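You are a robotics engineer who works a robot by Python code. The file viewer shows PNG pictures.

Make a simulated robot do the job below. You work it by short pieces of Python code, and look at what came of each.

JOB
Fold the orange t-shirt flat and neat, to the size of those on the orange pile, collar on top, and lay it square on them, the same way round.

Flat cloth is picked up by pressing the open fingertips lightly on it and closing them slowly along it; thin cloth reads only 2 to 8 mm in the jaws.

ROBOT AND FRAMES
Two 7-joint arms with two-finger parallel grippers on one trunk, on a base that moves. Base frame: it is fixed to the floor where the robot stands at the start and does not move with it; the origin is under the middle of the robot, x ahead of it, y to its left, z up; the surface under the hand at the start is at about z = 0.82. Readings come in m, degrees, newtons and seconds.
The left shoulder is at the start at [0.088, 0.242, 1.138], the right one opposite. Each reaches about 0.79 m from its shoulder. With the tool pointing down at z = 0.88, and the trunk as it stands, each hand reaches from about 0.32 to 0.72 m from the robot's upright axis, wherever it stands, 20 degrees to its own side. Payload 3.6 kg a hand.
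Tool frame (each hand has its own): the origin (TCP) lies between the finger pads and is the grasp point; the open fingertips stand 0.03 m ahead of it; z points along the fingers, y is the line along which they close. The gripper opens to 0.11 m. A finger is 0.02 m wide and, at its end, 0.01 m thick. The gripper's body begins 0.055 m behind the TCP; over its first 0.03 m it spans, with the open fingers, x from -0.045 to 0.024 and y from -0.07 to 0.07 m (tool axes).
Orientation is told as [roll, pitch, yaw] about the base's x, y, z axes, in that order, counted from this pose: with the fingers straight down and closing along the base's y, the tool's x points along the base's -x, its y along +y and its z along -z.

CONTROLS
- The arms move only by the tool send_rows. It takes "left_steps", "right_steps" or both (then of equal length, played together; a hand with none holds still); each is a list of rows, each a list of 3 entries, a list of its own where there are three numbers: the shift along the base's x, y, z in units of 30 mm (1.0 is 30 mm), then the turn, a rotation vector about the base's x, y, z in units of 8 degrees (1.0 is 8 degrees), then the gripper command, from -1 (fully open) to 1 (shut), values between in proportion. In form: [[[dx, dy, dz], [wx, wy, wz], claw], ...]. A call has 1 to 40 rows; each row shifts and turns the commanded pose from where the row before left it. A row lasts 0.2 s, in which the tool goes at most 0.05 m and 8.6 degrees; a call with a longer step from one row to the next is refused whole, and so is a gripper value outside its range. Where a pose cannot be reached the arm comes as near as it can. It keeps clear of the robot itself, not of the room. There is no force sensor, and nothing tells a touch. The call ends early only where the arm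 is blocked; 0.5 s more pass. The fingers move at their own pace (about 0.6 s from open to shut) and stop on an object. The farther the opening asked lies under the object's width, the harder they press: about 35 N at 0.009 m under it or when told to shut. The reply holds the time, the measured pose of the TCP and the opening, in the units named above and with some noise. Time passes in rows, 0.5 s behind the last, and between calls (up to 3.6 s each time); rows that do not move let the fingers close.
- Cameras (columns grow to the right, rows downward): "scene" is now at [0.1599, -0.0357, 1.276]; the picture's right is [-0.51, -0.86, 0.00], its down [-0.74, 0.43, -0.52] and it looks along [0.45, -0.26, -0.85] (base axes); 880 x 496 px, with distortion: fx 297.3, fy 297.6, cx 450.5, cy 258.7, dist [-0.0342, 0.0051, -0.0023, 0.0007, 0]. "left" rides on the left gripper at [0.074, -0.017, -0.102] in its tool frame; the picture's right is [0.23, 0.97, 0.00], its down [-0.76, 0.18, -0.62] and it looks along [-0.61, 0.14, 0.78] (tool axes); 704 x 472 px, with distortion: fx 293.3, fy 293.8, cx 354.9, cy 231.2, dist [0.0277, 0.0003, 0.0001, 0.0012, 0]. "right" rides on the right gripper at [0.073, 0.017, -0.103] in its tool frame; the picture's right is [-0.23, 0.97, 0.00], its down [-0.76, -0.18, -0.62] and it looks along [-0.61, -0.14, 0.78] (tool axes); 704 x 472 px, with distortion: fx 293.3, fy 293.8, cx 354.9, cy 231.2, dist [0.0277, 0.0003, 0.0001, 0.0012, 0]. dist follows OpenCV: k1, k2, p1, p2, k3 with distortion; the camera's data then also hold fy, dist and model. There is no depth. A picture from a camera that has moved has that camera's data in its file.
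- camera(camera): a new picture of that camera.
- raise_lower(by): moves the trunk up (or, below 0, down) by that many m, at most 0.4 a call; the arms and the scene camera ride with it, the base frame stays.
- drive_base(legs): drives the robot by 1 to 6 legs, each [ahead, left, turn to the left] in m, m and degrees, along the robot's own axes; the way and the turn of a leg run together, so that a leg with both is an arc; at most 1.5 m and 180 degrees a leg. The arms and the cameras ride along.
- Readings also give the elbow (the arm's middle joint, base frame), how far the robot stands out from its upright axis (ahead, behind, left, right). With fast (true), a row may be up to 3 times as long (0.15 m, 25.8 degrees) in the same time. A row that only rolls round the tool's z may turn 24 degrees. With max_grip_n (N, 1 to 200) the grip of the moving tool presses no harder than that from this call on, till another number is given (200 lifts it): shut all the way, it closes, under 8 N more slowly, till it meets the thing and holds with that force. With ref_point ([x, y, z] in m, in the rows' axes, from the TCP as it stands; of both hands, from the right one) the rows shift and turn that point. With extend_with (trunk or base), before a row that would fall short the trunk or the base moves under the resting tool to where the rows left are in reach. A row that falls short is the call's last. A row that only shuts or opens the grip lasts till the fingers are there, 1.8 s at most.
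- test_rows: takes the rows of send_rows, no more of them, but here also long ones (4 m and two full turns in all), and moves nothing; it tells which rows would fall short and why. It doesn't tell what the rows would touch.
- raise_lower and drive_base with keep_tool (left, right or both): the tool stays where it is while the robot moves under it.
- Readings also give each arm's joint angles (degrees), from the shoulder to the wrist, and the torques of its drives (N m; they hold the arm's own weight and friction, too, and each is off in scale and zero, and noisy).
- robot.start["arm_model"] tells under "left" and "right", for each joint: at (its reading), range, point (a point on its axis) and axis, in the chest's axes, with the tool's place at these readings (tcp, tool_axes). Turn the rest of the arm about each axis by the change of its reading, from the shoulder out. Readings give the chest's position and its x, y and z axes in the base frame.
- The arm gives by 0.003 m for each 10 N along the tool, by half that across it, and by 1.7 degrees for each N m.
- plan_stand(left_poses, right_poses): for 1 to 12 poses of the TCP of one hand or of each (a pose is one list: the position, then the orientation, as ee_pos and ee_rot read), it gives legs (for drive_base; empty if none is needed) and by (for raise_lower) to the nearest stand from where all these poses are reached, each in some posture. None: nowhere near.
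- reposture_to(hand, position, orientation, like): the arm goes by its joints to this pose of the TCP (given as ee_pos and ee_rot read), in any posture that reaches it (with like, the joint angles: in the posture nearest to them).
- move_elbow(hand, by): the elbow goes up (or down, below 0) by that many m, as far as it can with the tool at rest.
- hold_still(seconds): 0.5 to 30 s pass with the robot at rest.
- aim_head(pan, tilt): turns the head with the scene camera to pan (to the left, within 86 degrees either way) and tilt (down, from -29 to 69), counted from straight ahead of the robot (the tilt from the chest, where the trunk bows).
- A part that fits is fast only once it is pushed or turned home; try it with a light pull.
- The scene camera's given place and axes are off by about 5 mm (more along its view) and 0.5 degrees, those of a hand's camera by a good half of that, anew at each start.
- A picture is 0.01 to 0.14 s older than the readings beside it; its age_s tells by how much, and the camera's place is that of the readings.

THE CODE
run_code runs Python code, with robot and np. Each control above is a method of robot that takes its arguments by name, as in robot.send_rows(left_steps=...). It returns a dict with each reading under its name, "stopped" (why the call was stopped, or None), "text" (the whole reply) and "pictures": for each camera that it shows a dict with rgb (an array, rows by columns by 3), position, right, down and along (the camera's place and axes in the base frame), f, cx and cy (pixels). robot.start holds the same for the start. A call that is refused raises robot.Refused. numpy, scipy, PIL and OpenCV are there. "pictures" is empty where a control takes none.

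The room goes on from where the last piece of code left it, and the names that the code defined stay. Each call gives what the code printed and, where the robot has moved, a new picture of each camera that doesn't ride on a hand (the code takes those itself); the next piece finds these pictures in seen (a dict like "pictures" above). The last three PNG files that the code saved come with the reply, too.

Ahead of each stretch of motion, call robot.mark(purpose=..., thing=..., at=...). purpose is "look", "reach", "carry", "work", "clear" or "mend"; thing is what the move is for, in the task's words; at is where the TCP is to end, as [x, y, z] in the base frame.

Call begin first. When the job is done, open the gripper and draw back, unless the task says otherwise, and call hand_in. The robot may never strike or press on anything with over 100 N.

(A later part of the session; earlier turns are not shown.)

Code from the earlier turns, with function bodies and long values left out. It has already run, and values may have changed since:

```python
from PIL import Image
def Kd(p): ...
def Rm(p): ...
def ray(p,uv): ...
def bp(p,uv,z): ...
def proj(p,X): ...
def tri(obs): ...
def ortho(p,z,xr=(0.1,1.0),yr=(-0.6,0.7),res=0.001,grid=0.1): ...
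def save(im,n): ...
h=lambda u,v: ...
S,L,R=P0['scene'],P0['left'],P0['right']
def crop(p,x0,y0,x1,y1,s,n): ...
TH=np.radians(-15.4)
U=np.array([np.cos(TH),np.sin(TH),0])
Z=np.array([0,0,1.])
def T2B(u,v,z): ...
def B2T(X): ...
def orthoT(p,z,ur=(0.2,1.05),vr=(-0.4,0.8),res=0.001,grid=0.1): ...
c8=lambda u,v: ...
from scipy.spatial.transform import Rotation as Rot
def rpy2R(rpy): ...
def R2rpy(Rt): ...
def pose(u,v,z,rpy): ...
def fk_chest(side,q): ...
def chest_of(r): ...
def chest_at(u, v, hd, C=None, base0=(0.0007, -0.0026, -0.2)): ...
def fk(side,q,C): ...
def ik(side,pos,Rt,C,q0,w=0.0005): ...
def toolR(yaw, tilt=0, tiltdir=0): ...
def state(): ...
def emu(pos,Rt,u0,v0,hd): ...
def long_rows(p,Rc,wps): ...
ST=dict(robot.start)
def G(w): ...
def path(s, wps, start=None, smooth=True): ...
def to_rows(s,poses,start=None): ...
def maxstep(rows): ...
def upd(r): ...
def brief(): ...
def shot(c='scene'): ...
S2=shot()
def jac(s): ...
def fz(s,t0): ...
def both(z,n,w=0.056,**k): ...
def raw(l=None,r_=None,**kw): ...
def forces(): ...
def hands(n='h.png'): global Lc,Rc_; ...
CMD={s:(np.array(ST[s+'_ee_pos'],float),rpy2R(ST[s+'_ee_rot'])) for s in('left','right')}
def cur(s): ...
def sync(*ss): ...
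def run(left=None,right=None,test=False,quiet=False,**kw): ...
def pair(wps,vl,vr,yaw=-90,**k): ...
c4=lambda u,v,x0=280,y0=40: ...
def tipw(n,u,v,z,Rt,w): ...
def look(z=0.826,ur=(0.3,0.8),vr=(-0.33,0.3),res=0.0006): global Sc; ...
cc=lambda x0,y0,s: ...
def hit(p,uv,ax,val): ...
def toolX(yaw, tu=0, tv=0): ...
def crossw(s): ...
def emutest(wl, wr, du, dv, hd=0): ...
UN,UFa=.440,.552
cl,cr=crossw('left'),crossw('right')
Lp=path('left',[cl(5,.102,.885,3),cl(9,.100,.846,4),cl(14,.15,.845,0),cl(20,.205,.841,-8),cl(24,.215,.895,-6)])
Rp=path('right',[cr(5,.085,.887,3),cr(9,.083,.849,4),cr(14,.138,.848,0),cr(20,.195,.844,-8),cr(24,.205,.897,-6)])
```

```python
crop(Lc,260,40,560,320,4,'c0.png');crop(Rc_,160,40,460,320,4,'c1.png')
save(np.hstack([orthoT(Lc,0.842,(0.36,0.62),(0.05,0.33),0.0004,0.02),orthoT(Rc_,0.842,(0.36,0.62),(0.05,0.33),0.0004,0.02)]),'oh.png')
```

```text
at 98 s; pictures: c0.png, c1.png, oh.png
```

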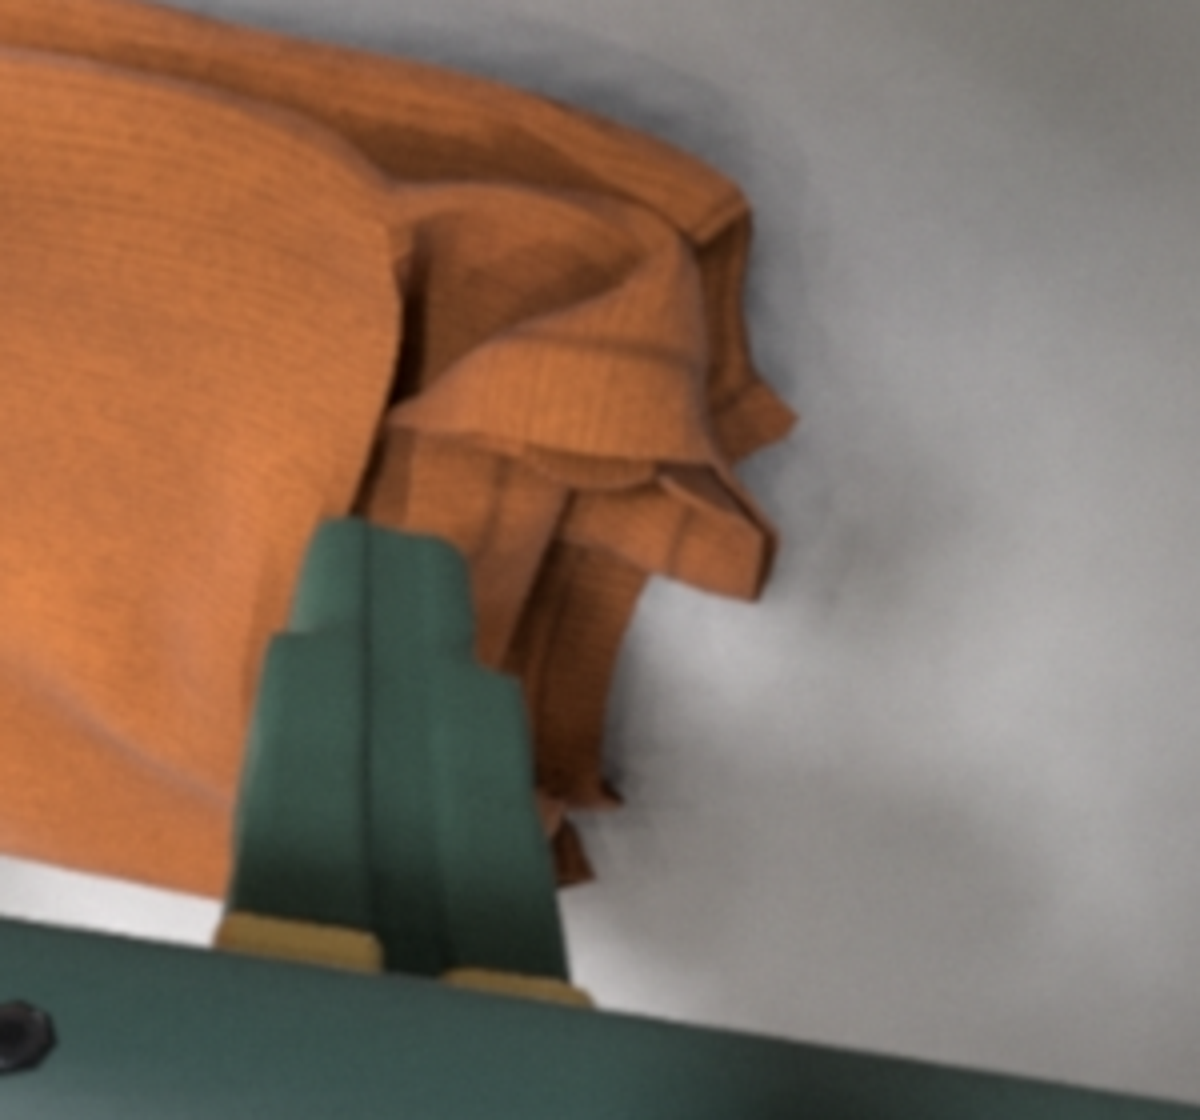

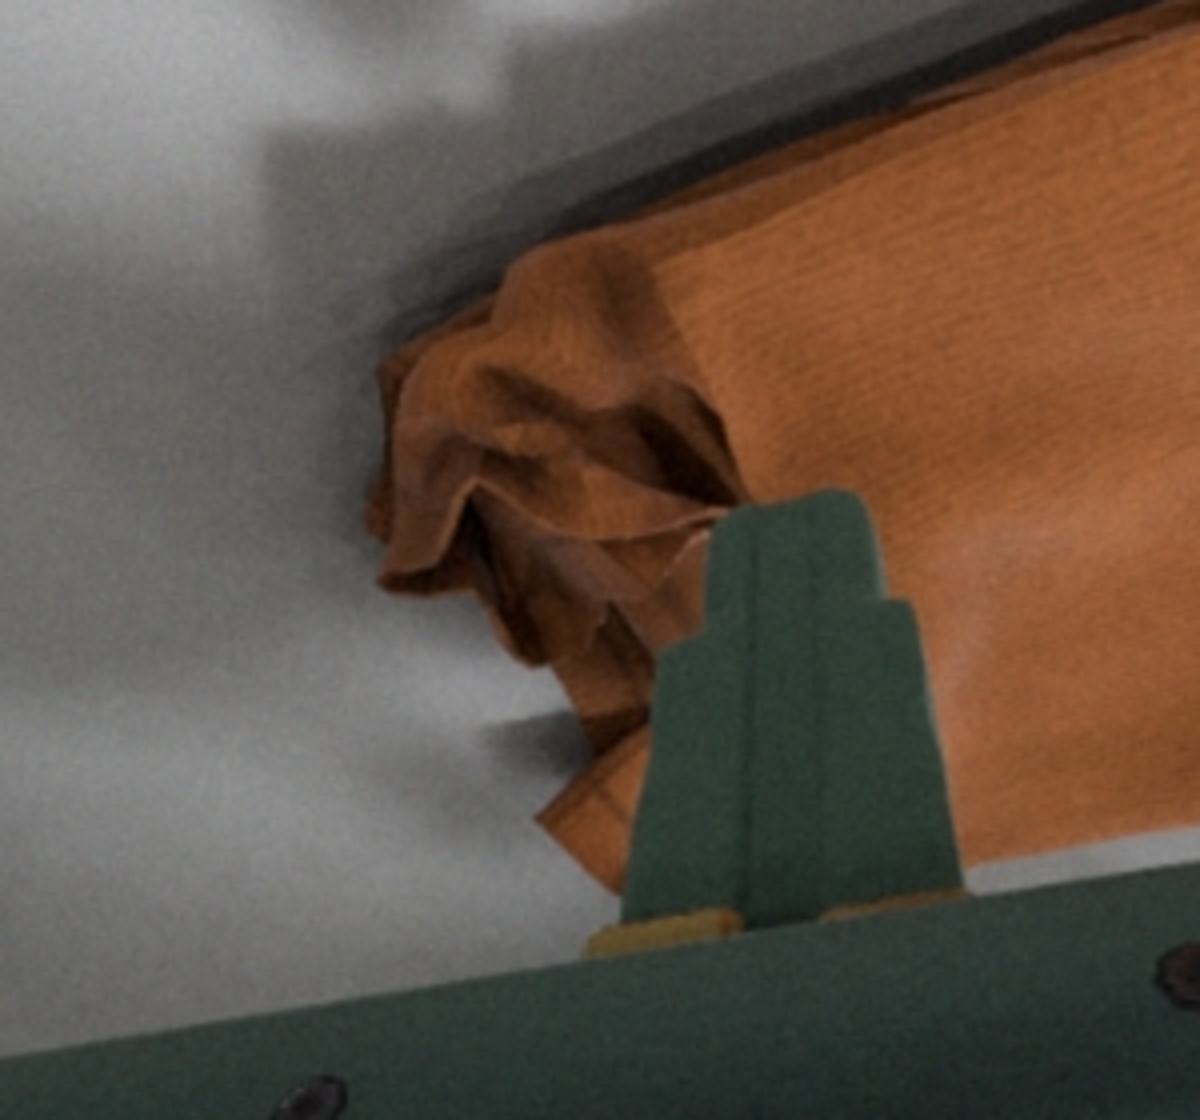

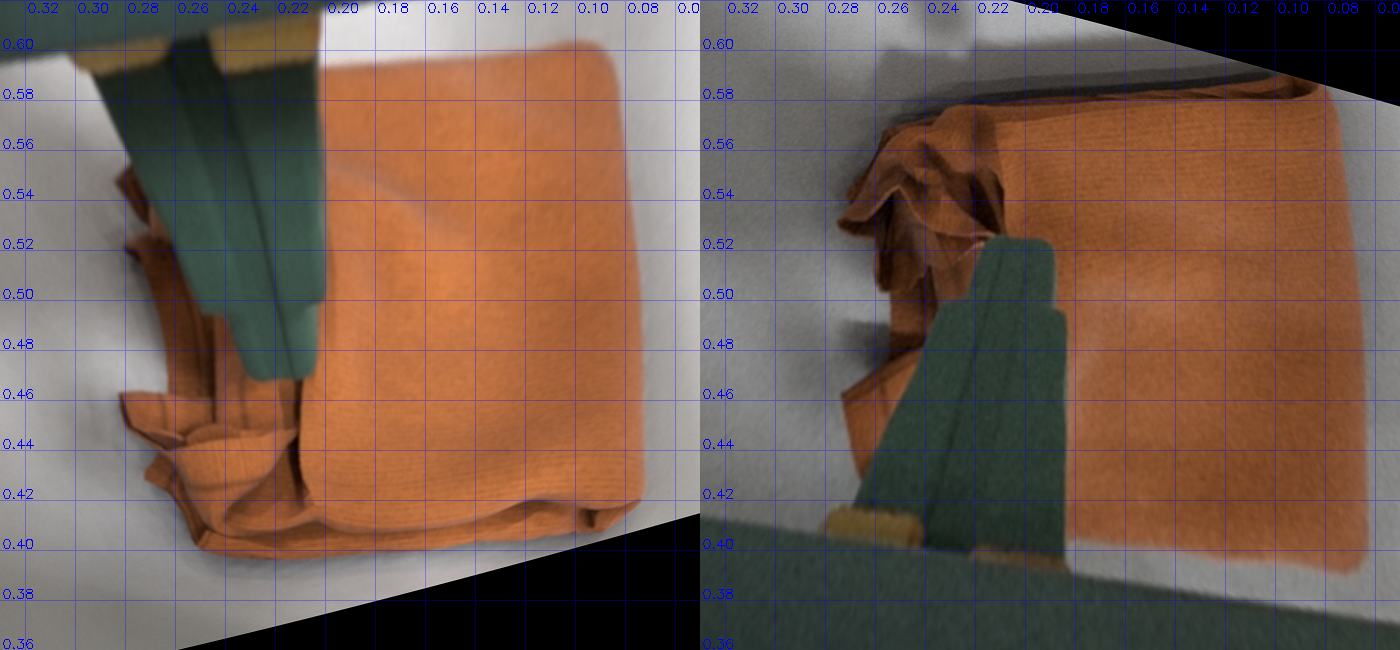

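```python
robot.mark(purpose="mend",thing="orange t-shirt: hold the collar, roll the cross-fold back",at=list(map(float,T2B(.486,.262,.856))))
Lp=path('left',[tipw(6,.45,.27,.90,toolX(-30,6,-6),0),tipw(16,.486,.268,.885,toolX(-90,0,-4),0)])
Rp=path('right',[tipw(6,.545,.14,.905,toolX(-208,-7,6),.04),tipw(16,.503,.112,.89,toolX(-268,0,18),.10)])
if run(Lp,Rp,test=True):
    run(Lp,Rp);look(0.84,(0.3,0.7),(-0.05,0.38),0.0005)
    save(np.hstack([orthoT(Lc,0.835,(0.36,0.62),(0.03,0.33),0.0004,0.02),orthoT(Rc_,0.845,(0.36,0.62),(0.03,0.33),0.0004,0.02)]),'oh.png')
```

```text
{'left_steps': (0.0134, 8.23), 'right_steps': (0.0167, 8.27)} every row is in reach
left uvz [0.4859 0.2696 0.9144] rpy [-0.1, -4.2, -105.5] w 0.0 q [93.0, 29.5, -86.9, 110.4, 117.5, -105.9, 24.1] elb [0.41  0.563 1.1  ]
right uvz [0.5032 0.1028 0.9185] rpy [-0.5, -18.0, 76.6] w 0.1003 q [71.8, 33.6, -61.0, 110.6, -139.1, 112.3, 120.1] elb [ 0.372 -0.201  1.017]
t 101.9 stopped None
at 102 s; pictures: scene, h.png, os.png, oh.png
```

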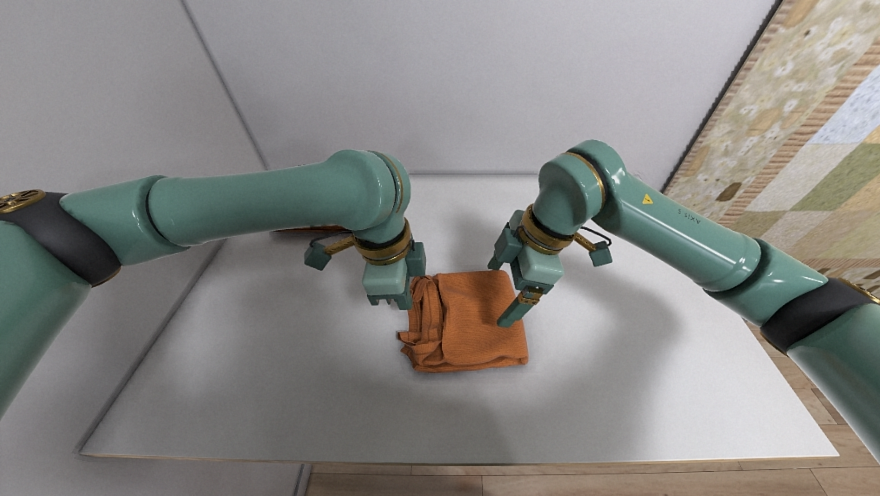

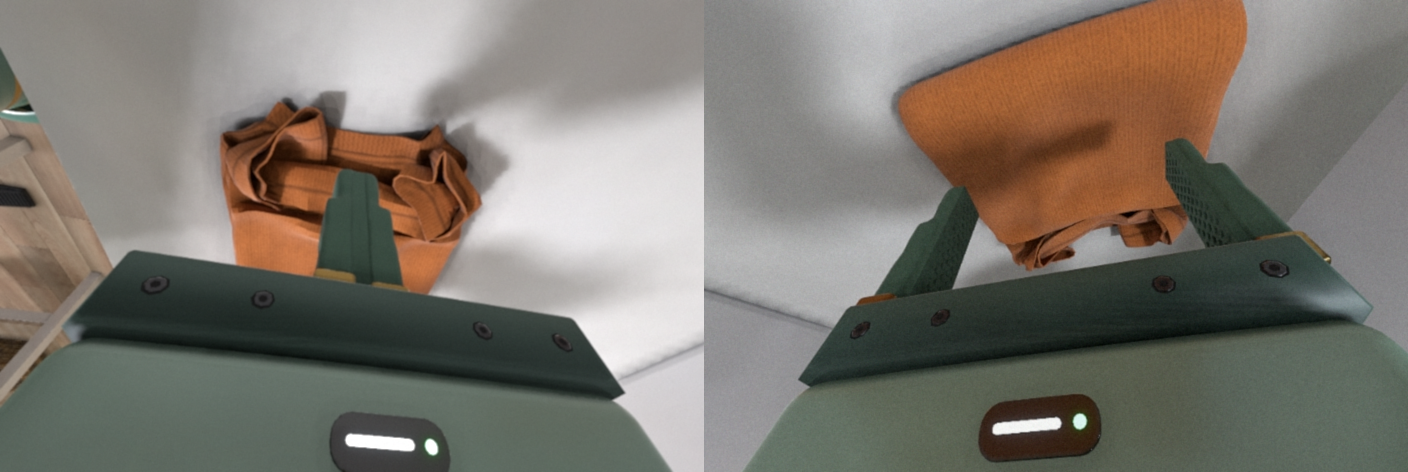

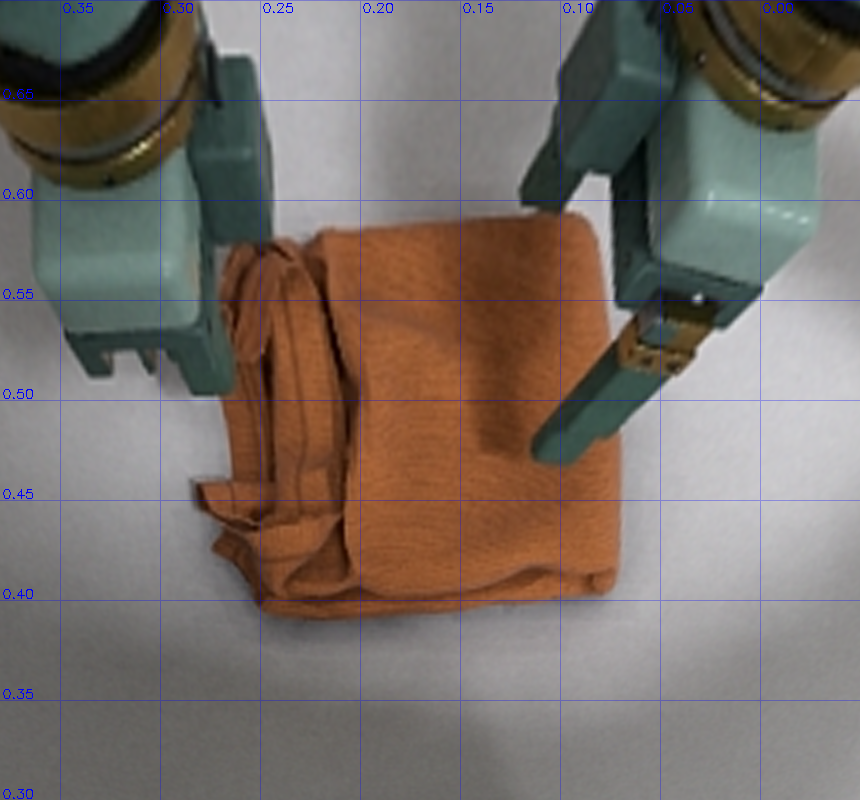

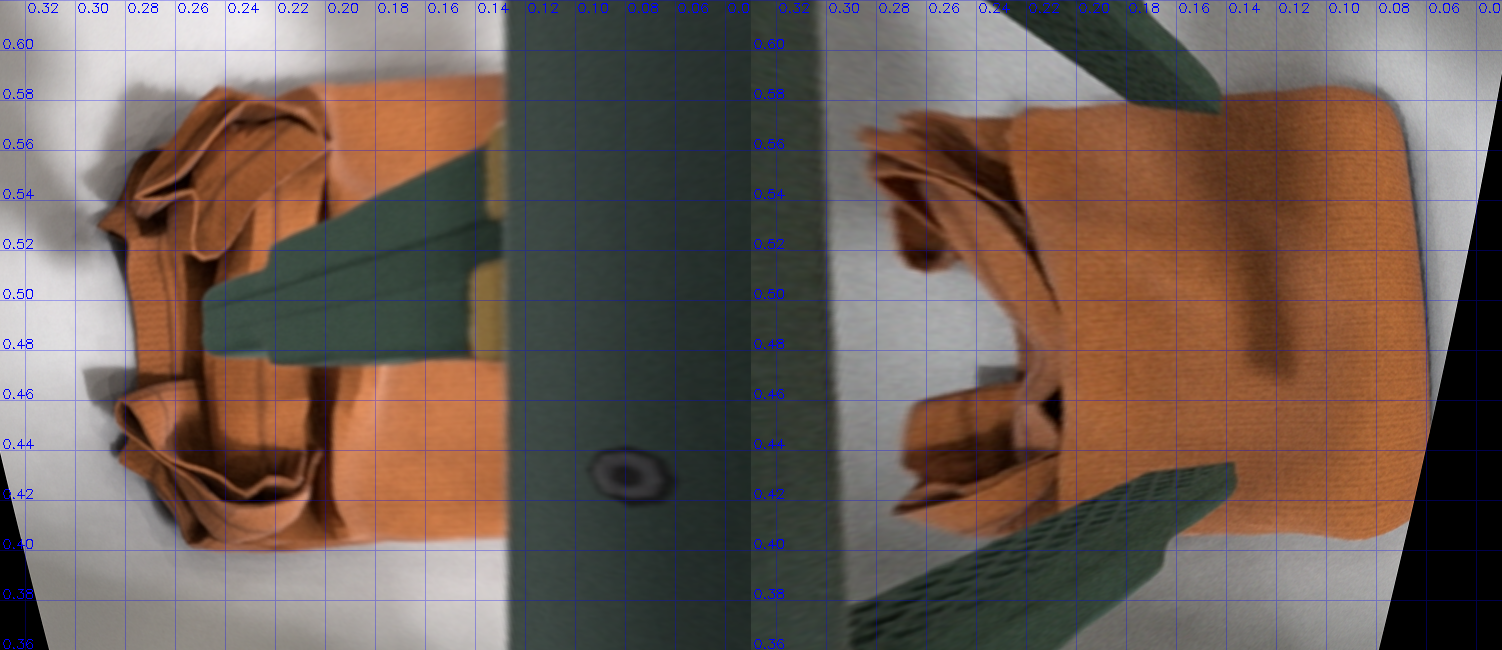

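```python
RL=toolX(-90,0,0);RR=toolX(-267,0,18)
run(path('left',[tipw(5,.491,.263,.832,RL,0)]),path('right',[tipw(5,.500,.114,.858,RR,.10)]),quiet=True)
T0={s:np.array(ST[s+'_joint torques']) for s in('left','right')}
run(path('left',[tipw(3,.491,.263,.8205,RL,0)]),path('right',[tipw(3,.500,.114,.841,RR,.10)]),quiet=True);forces();hands('h0.png')
if fz('left',T0['left'])>3:
    run(None,path('right',[tipw(8,.503,.074,.841,RR,.10)]),quiet=True);forces();look(0.84,(0.3,0.7),(-0.05,0.38),0.0005)
```

```text
[([0.4906, 0.2622, 0.853], 6.7, 0.0), ([0.4993, 0.1052, 0.8696], -0.2, 0.1003)] 104.1
[([0.4907, 0.2622, 0.853], 6.8, 0.0), ([0.5031, 0.0646, 0.8699], -0.7, 0.1003)] 106.2
at 106 s; pictures: scene, h0.png, h.png, os.png
```

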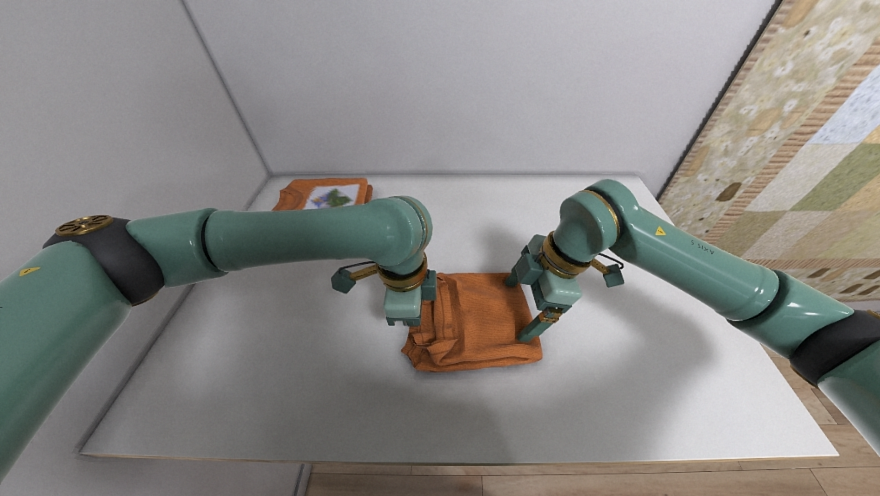

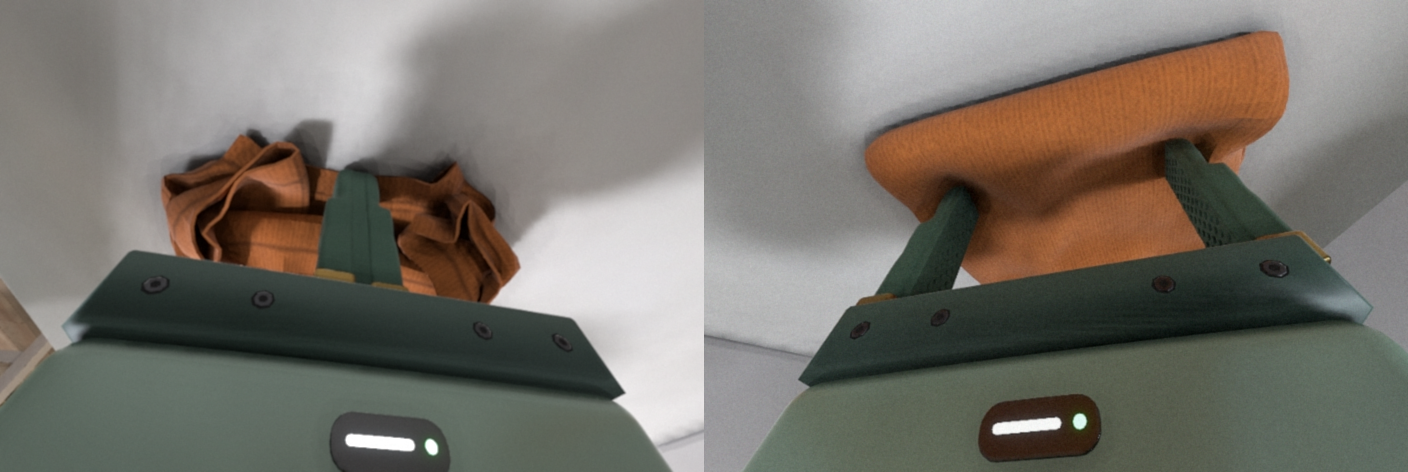

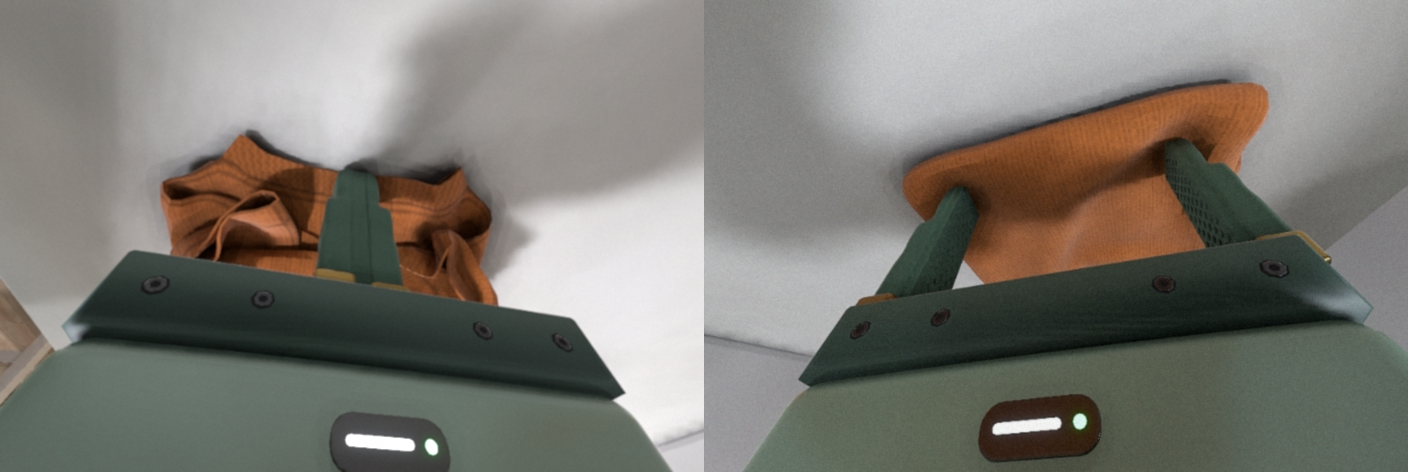

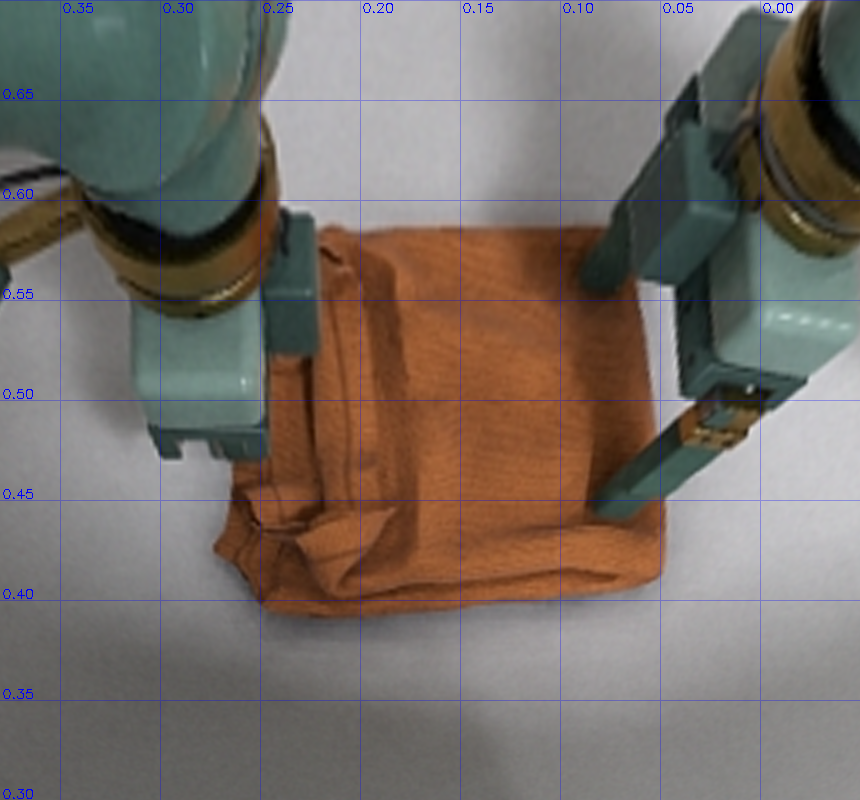

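```python
robot.mark(purpose="mend",thing="orange t-shirt: hold the fold, stroke the hem flat",at=list(map(float,T2B(.487,.285,.86))))
RR=toolX(-266,0,33);RL=toolX(-86,0,-6)
Lp=path('left',[tipw(4,.491,.258,.875,toolX(-89,0,-2),0.03),tipw(10,.496,.168,.878,RL,0.072),tipw(13,.496,.162,.856,RL,0.072)])
Rp=path('right',[tipw(7,.503,.076,.842,RR,.10),tipw(11,.503,.078,.833,RR,.10),tipw(13,.503,.078,.833,RR,.10)])
if run(Lp,Rp,test=True):
    run(Lp,Rp);print(CMD['right'][0][2],ST['right_ee_pos'][2]);look(0.84,(0.3,0.7),(-0.05,0.38),0.0005)
```

```text
{'left_steps': (0.0202, 1.03), 'right_steps': (0.0031, 2.95)} every row is in reach
left uvz [0.4953 0.1643 0.885 ] rpy [-0.6, -5.8, -101.5] w 0.072 q [89.7, 11.1, -88.3, 94.2, 111.6, -102.0, 28.6] elb [0.433 0.466 1.078]
right uvz [0.5036 0.0602 0.8613] rpy [-2.2, -33.2, 79.3] w 0.1003 q [53.2, 43.1, -49.7, 108.9, -126.6, 92.4, 108.5] elb [ 0.303 -0.245  0.971]
t 109.1 stopped None
0.8581601170383627 0.8613
at 109 s; pictures: scene, h.png, os.png
```

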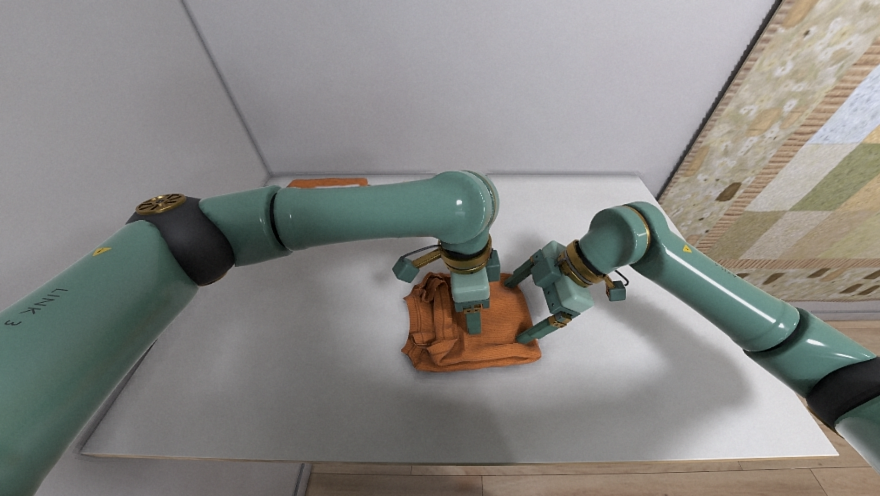

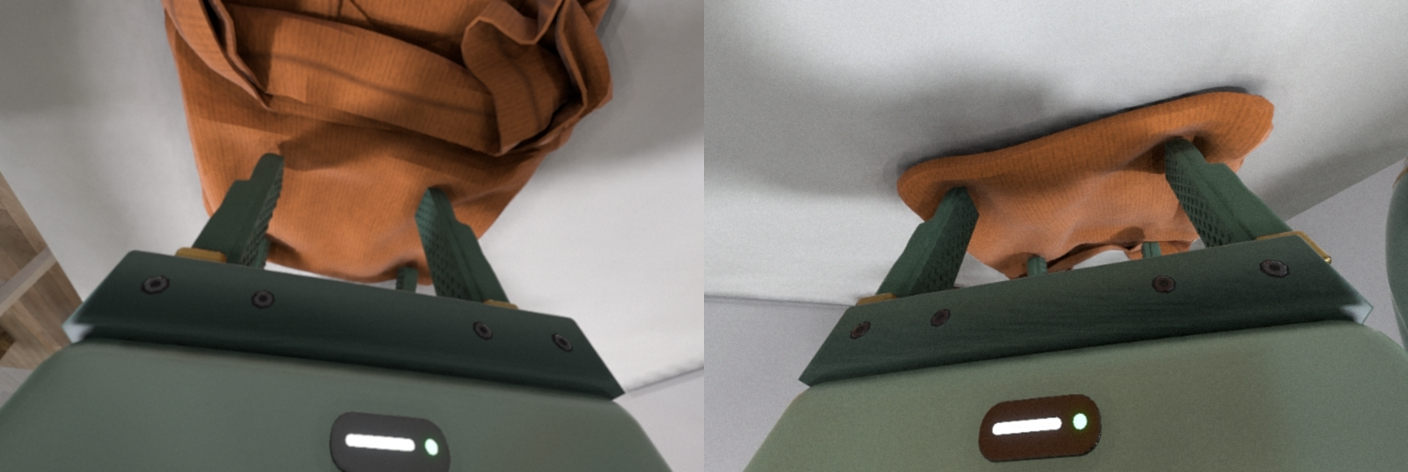

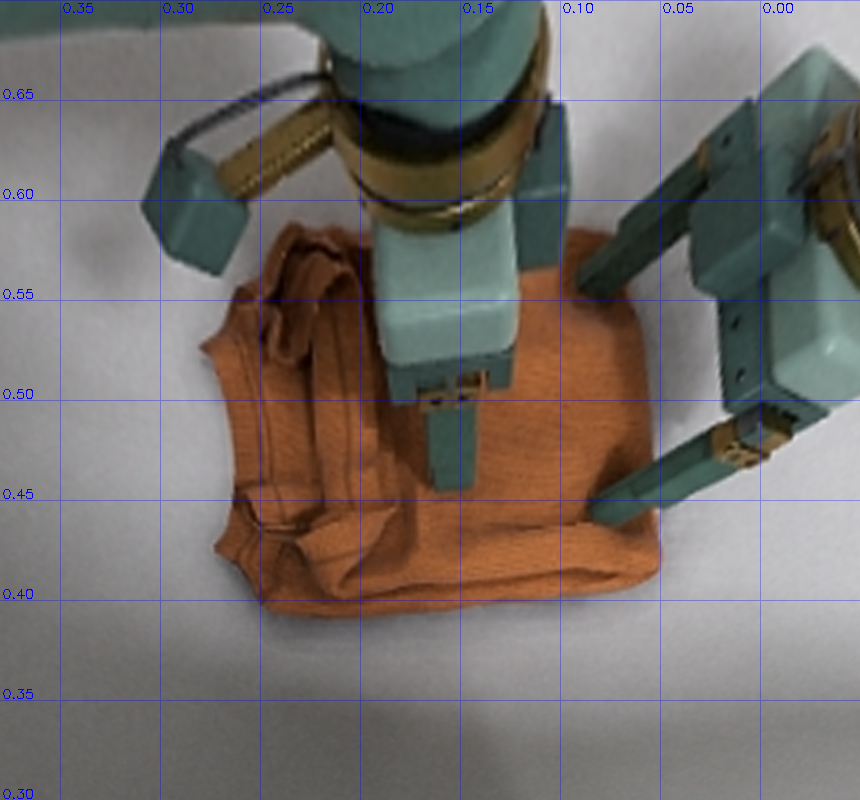

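```python
Lp=path('left',[tipw(4,.496,.163,.837,RL,.072),tipw(10,.492,.21,.833,toolX(-86,0,-4),.074),tipw(16,.488,.262,.831,toolX(-86,0,-10),.078),tipw(20,.486,.295,.833,toolX(-86,0,-12),.078),tipw(24,.486,.30,.885,toolX(-86,0,-6),.078)])
if run(Lp,None,test=True):
    run(Lp,None);look(0.84,(0.3,0.7),(-0.05,0.38),0.0005);crop(Lc,180,70,540,300,4,'c0.png')
```

```text
{'left_steps': (0.018, 1.97)} every row is in reach
left uvz [0.4866 0.3031 0.9145] rpy [-0.3, -6.2, -101.3] w 0.0781 q [91.6, 36.6, -85.4, 113.6, 116.5, -103.8, 23.3] elb [0.391 0.597 1.097]
right uvz [0.5031 0.061  0.8616] rpy [-2.3, -33.2, 79.4] w 0.1002 q [53.1, 43.0, -49.7, 109.1, -126.7, 92.2, 108.6] elb [ 0.303 -0.245  0.971]
t 115.1 stopped None
at 115 s; pictures: scene, h.png, os.png, c0.png
```

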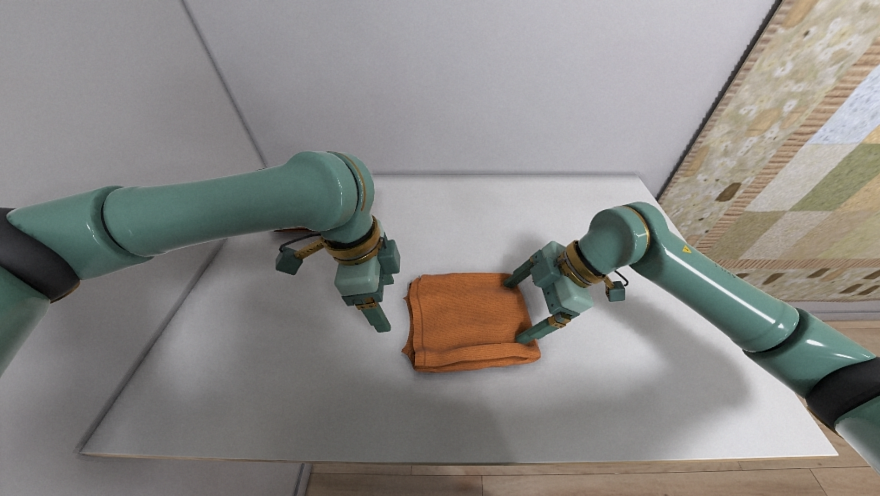

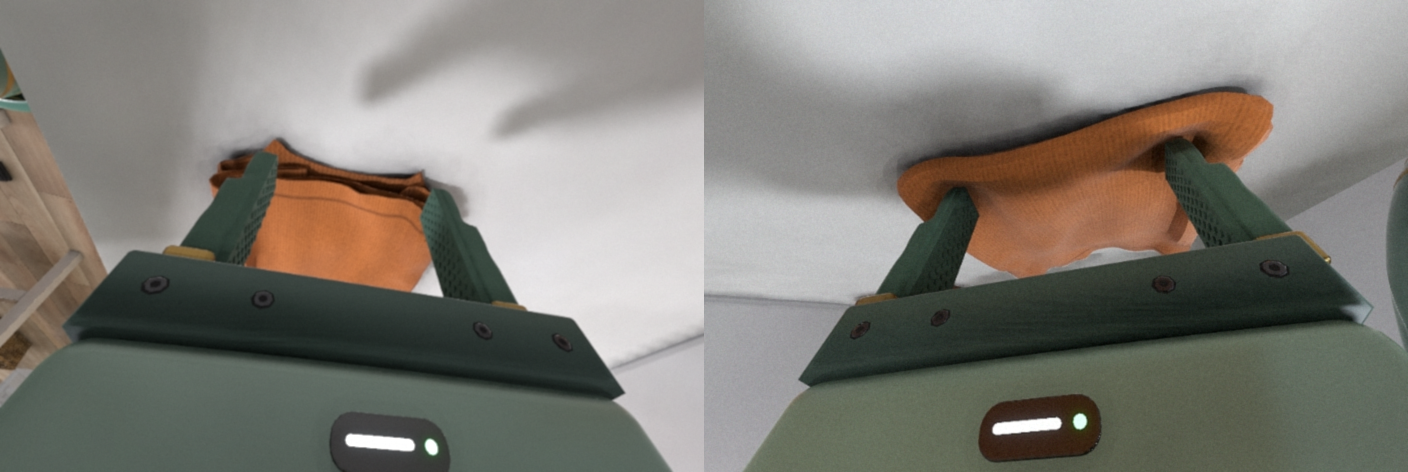

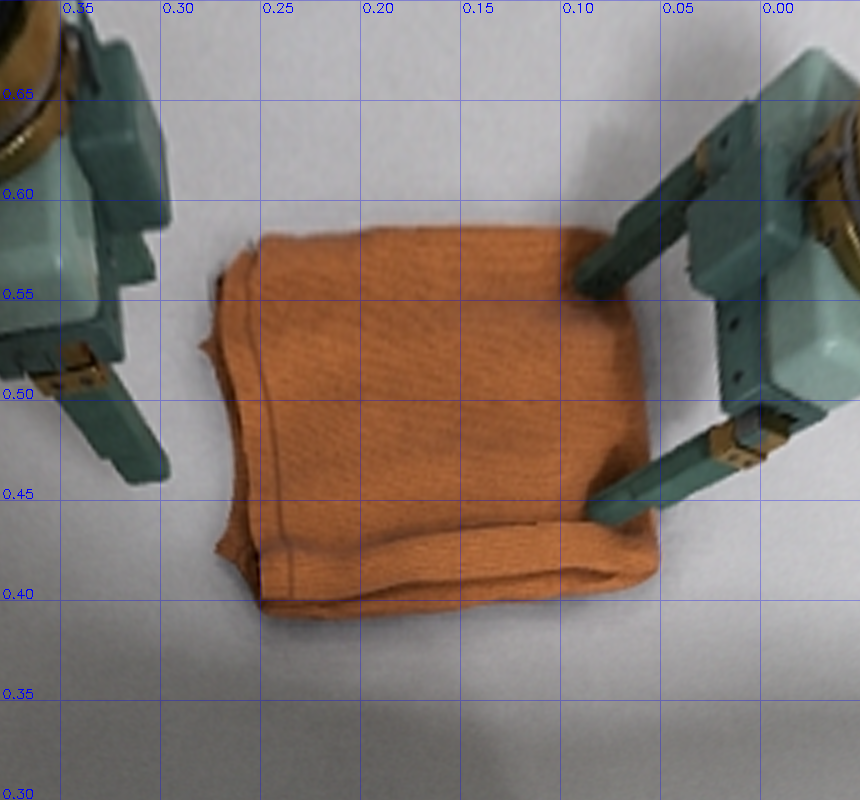

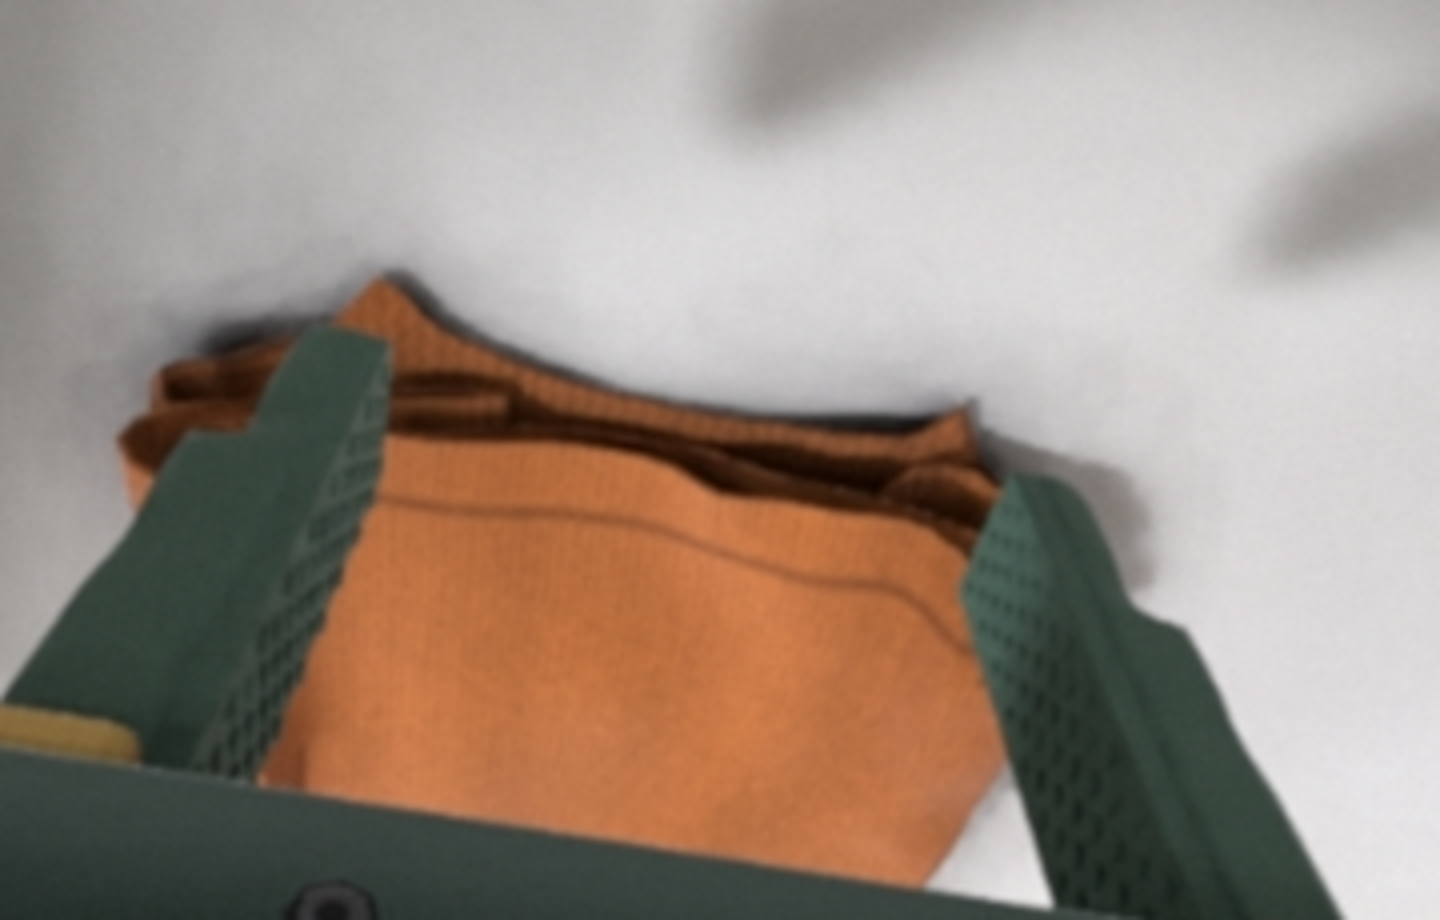

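```python
crop(S2,155,165,305,245,9,'c0.png')
print(B2T(S2['position']),B2T(Sc['position']),B2T(L['position']))
crop(L,340,245,480,315,9,'c1.png')
crop(Sc,385,255,565,385,8,'c2.png')
```

```text
[ 0.21831075 -0.03529344  1.2898    ] [0.2176712  0.19334593 1.2907    ] [0.37154866 0.15285523 1.2657    ]
at 115 s; pictures: c0.png, c1.png, c2.png
```

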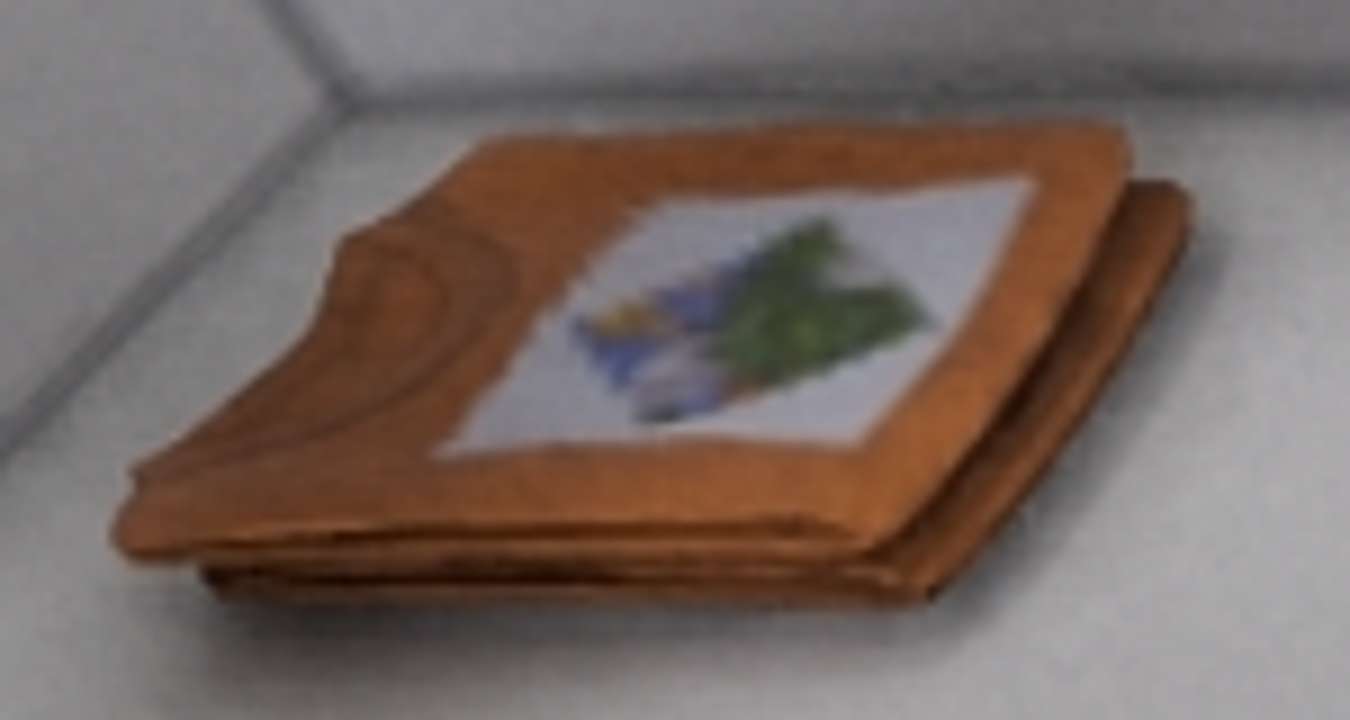

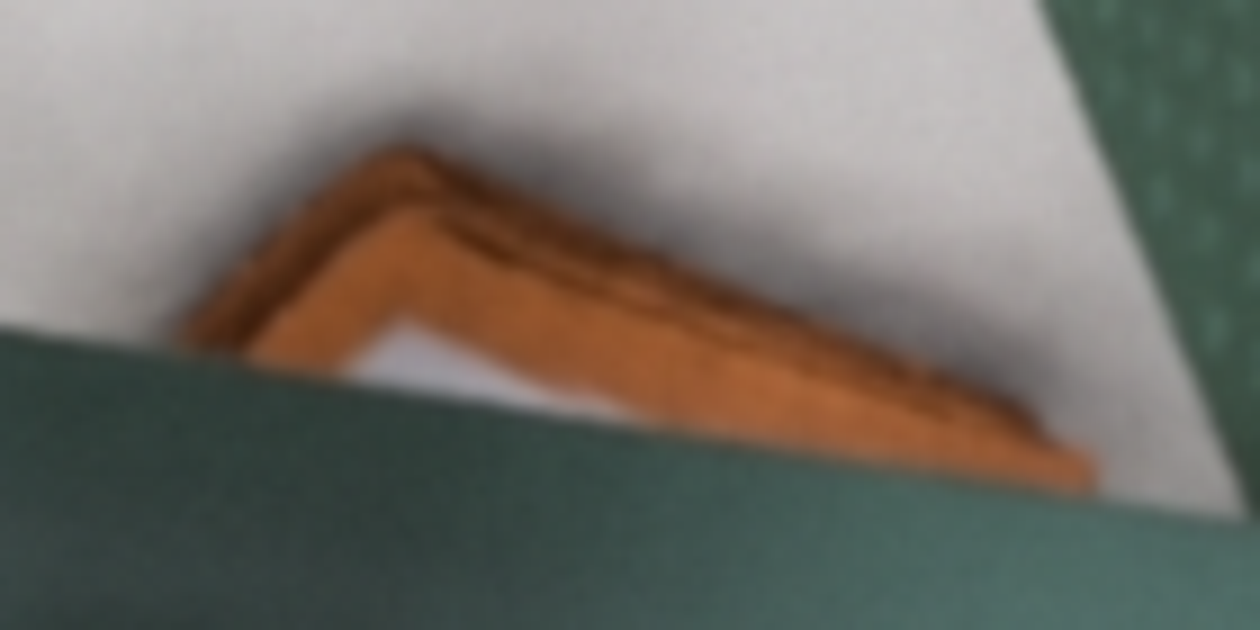

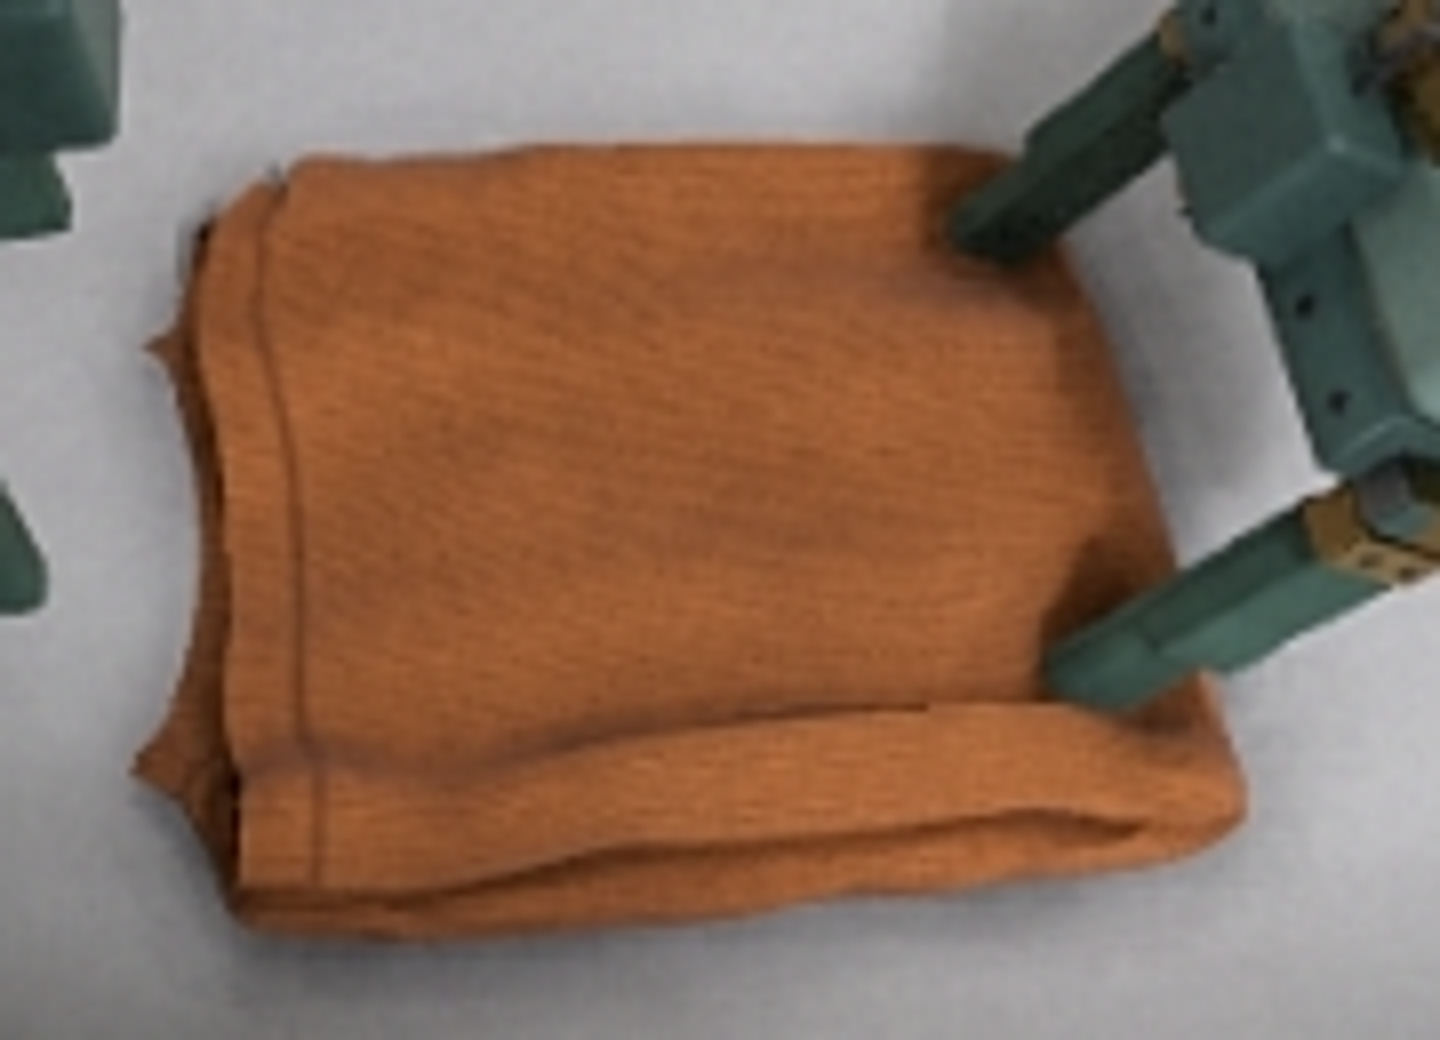

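```python
a=cc(155,165,9);b=cc(340,245,9)
X,e=tri([(S2,a(860,442)),(L,b(405,318))]);print('pile print corner',B2T(X),e)
X,e=tri([(S2,a(930,602)),(L,b(410,145))]);print('pile bottom corner',B2T(X),e)
AXV=np.cross(-Z,U)
def toolY(yaw,lam,tau): return Rot.from_rotvec(AXV*np.radians(tau)).as_matrix()@Rot.from_rotvec(U*np.radians(lam)).as_matrix()@toolR(yaw)
print(B2T(toolY(-90,-20,80)[:,2]).round(2),B2T(toolY(-90,-20,80)[:,1]).round(2))
def base_uvh():
    x,y,hd=ST['robot x, y, heading'];t=B2T([x,y,0]);return t[0],t[1],hd-np.degrees(TH)
print(base_uvh())
def emu2(wp,stand):
    n,p,Rt,g=wp;u0,v0,h0=base_uvh()
    if stand is None: return p,Rt,G(g)
    Rz=Rot.from_euler('z',h0-stand[2],degrees=True).as_matrix()
    return Rz@(p-T2B(stand[0],stand[1],0))+T2B(u0,v0,0),Rz@Rt,G(g)
def etest(seqs):
    a={s+'_steps':long_rows(*cur(s),[emu2(w,st_) for w,st_ in q]) for s,q in seqs.items()}
    return robot.test_rows(**a)['text']
def flipseq(s,vc,lam,stand,tau0=75,uend=.39,tauend=-30):
    yaw,v,l=(-90,vc+.065,-lam) if s=='left' else (-270,vc-.075,lam)
    W=lambda u,z,t:(tipw(0,u,v,z,toolY(yaw,l,t),0),stand)
    return [W(.32,.90,0),W(.24,.89,35),W(.215,.835,tau0),W(.268,.828,tau0),W(.27,.92,45),W(.26,1.0,10),W(.27,.95,-10),W(uend,.85,tauend)]
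for u0 in(-.13,-.17):
  for lam in(15,30):
    for tau0 in(60,75):
      for s in('left','right'):
        print(u0,lam,tau0,etest({s:flipseq(s,.07,lam,(u0,.07,0),tau0)})[:170])
```

```text
pile print corner [0.73363347 0.41642508 0.86774946] [np.float64(0.0014), np.float64(0.0014)]
pile bottom corner [0.723081   0.41533105 0.82325449] [np.float64(0.0015), np.float64(0.0015)]
[ 0.93 -0.34 -0.16] [ 0.17 -0.    0.98]
(np.float64(0.03487193952809421), np.float64(0.1942343631635477), np.float64(0.09999999999999787))
-0.13 15 60 left hand would fall short: row 2, 3, 4, 5, 6 (row 2: joint 4 at its end (1 is at the shoulder); short by 0.024 m and 8.0 degrees; another posture of the arm reaches the 
-0.13 15 60 right hand would fall short: row 2, 3, 4, 5, 6 (row 2: joint 4, 5 at its end (1 is at the shoulder); short by 0.026 m and 9.0 degrees; another posture of the arm reaches 
-0.13 15 75 left hand would fall short: row 2, 3, 4, 5, 6 (row 2: joint 4 at its end (1 is at the shoulder); short by 0.024 m and 8.0 degrees; another posture of the arm reaches the 
-0.13 15 75 right hand would fall short: row 2, 3, 4, 5, 6 (row 2: joint 4, 5 at its end (1 is at the shoulder); short by 0.026 m and 9.0 degrees; another posture of the arm reaches 
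-0.13 30 60 left hand would fall short: row 2, 3, 4, 5, 6 (row 2: joint 4 at its end (1 is at the shoulder); short by 0.028 m and 10.0 degrees; another posture of the arm reaches the
-0.13 30 60 right hand would fall short: row 2, 3, 4, 5, 6 (row 2: joint 4 at its end (1 is at the shoulder); short by 0.029 m and 10.0 degrees; another posture of the arm reaches th
-0.13 30 75 left hand would fall short: row 2, 3, 4, 5, 6 (row 2: joint 4 at its end (1 is at the shoulder); short by 0.028 m and 10.0 degrees; another posture of the arm reaches the
-0.13 30 75 right hand would fall short: row 2, 3, 4, 5, 6 (row 2: joint 4 at its end (1 is at the shoulder); short by 0.029 m and 10.0 degrees; another posture of the arm reaches th
-0.17 15 60 left hand would fall short: row 3 (row 3: joint 4 at its end (1 is at the shoulder); short by 0.073 m and 25.0 degrees; another posture of the arm reaches the last pose; 
-0.17 15 60 right hand would fall short: row 2, 3, 4, 5 (row 2: joint 5, 7 at its end (1 is at the shoulder); short by 0.011 m and 4.0 degrees; another posture of the arm reaches the
-0.17 15 75 left hand would fall short: row 3, 4, 5 (row 3: joint 4 at its end (1 is at the shoulder); short by 0.08 m and 40.0 degrees; another posture of the arm reaches the last p
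-0.17 15 75 right hand would fall short: row 2, 3, 4, 5 (row 2: joint 5, 7 at its end (1 is at the shoulder); short by 0.011 m and 4.0 degrees; another posture of the arm reaches the
-0.17 30 60 left hand would fall short: row 2, 3, 5 (row 2: joint 4 at its end (1 is at the shoulder); short by 0.004 m and 1.0 degrees; another posture of the arm reaches the last p
-0.17 30 60 right hand would fall short: row 2, 3, 4, 5 (row 2: joint 4, 5 at its end (1 is at the shoulder); short by 0.007 m and 3.0 degrees; another posture of the arm reaches the
-0.17 30 75 left hand would fall short: row 2, 3, 5 (row 2: joint 4 at its end (1 is at the shoulder); short by 0.004 m and 1.0 degrees; another posture of the arm reaches the last p
-0.17 30 75 right hand would fall short: row 2, 3, 4, 5 (row 2: joint 4, 5 at its end (1 is at the shoulder); short by 0.007 m and 3.0 degrees; another posture of the arm reaches the
at 115 s; pictures: scene
```

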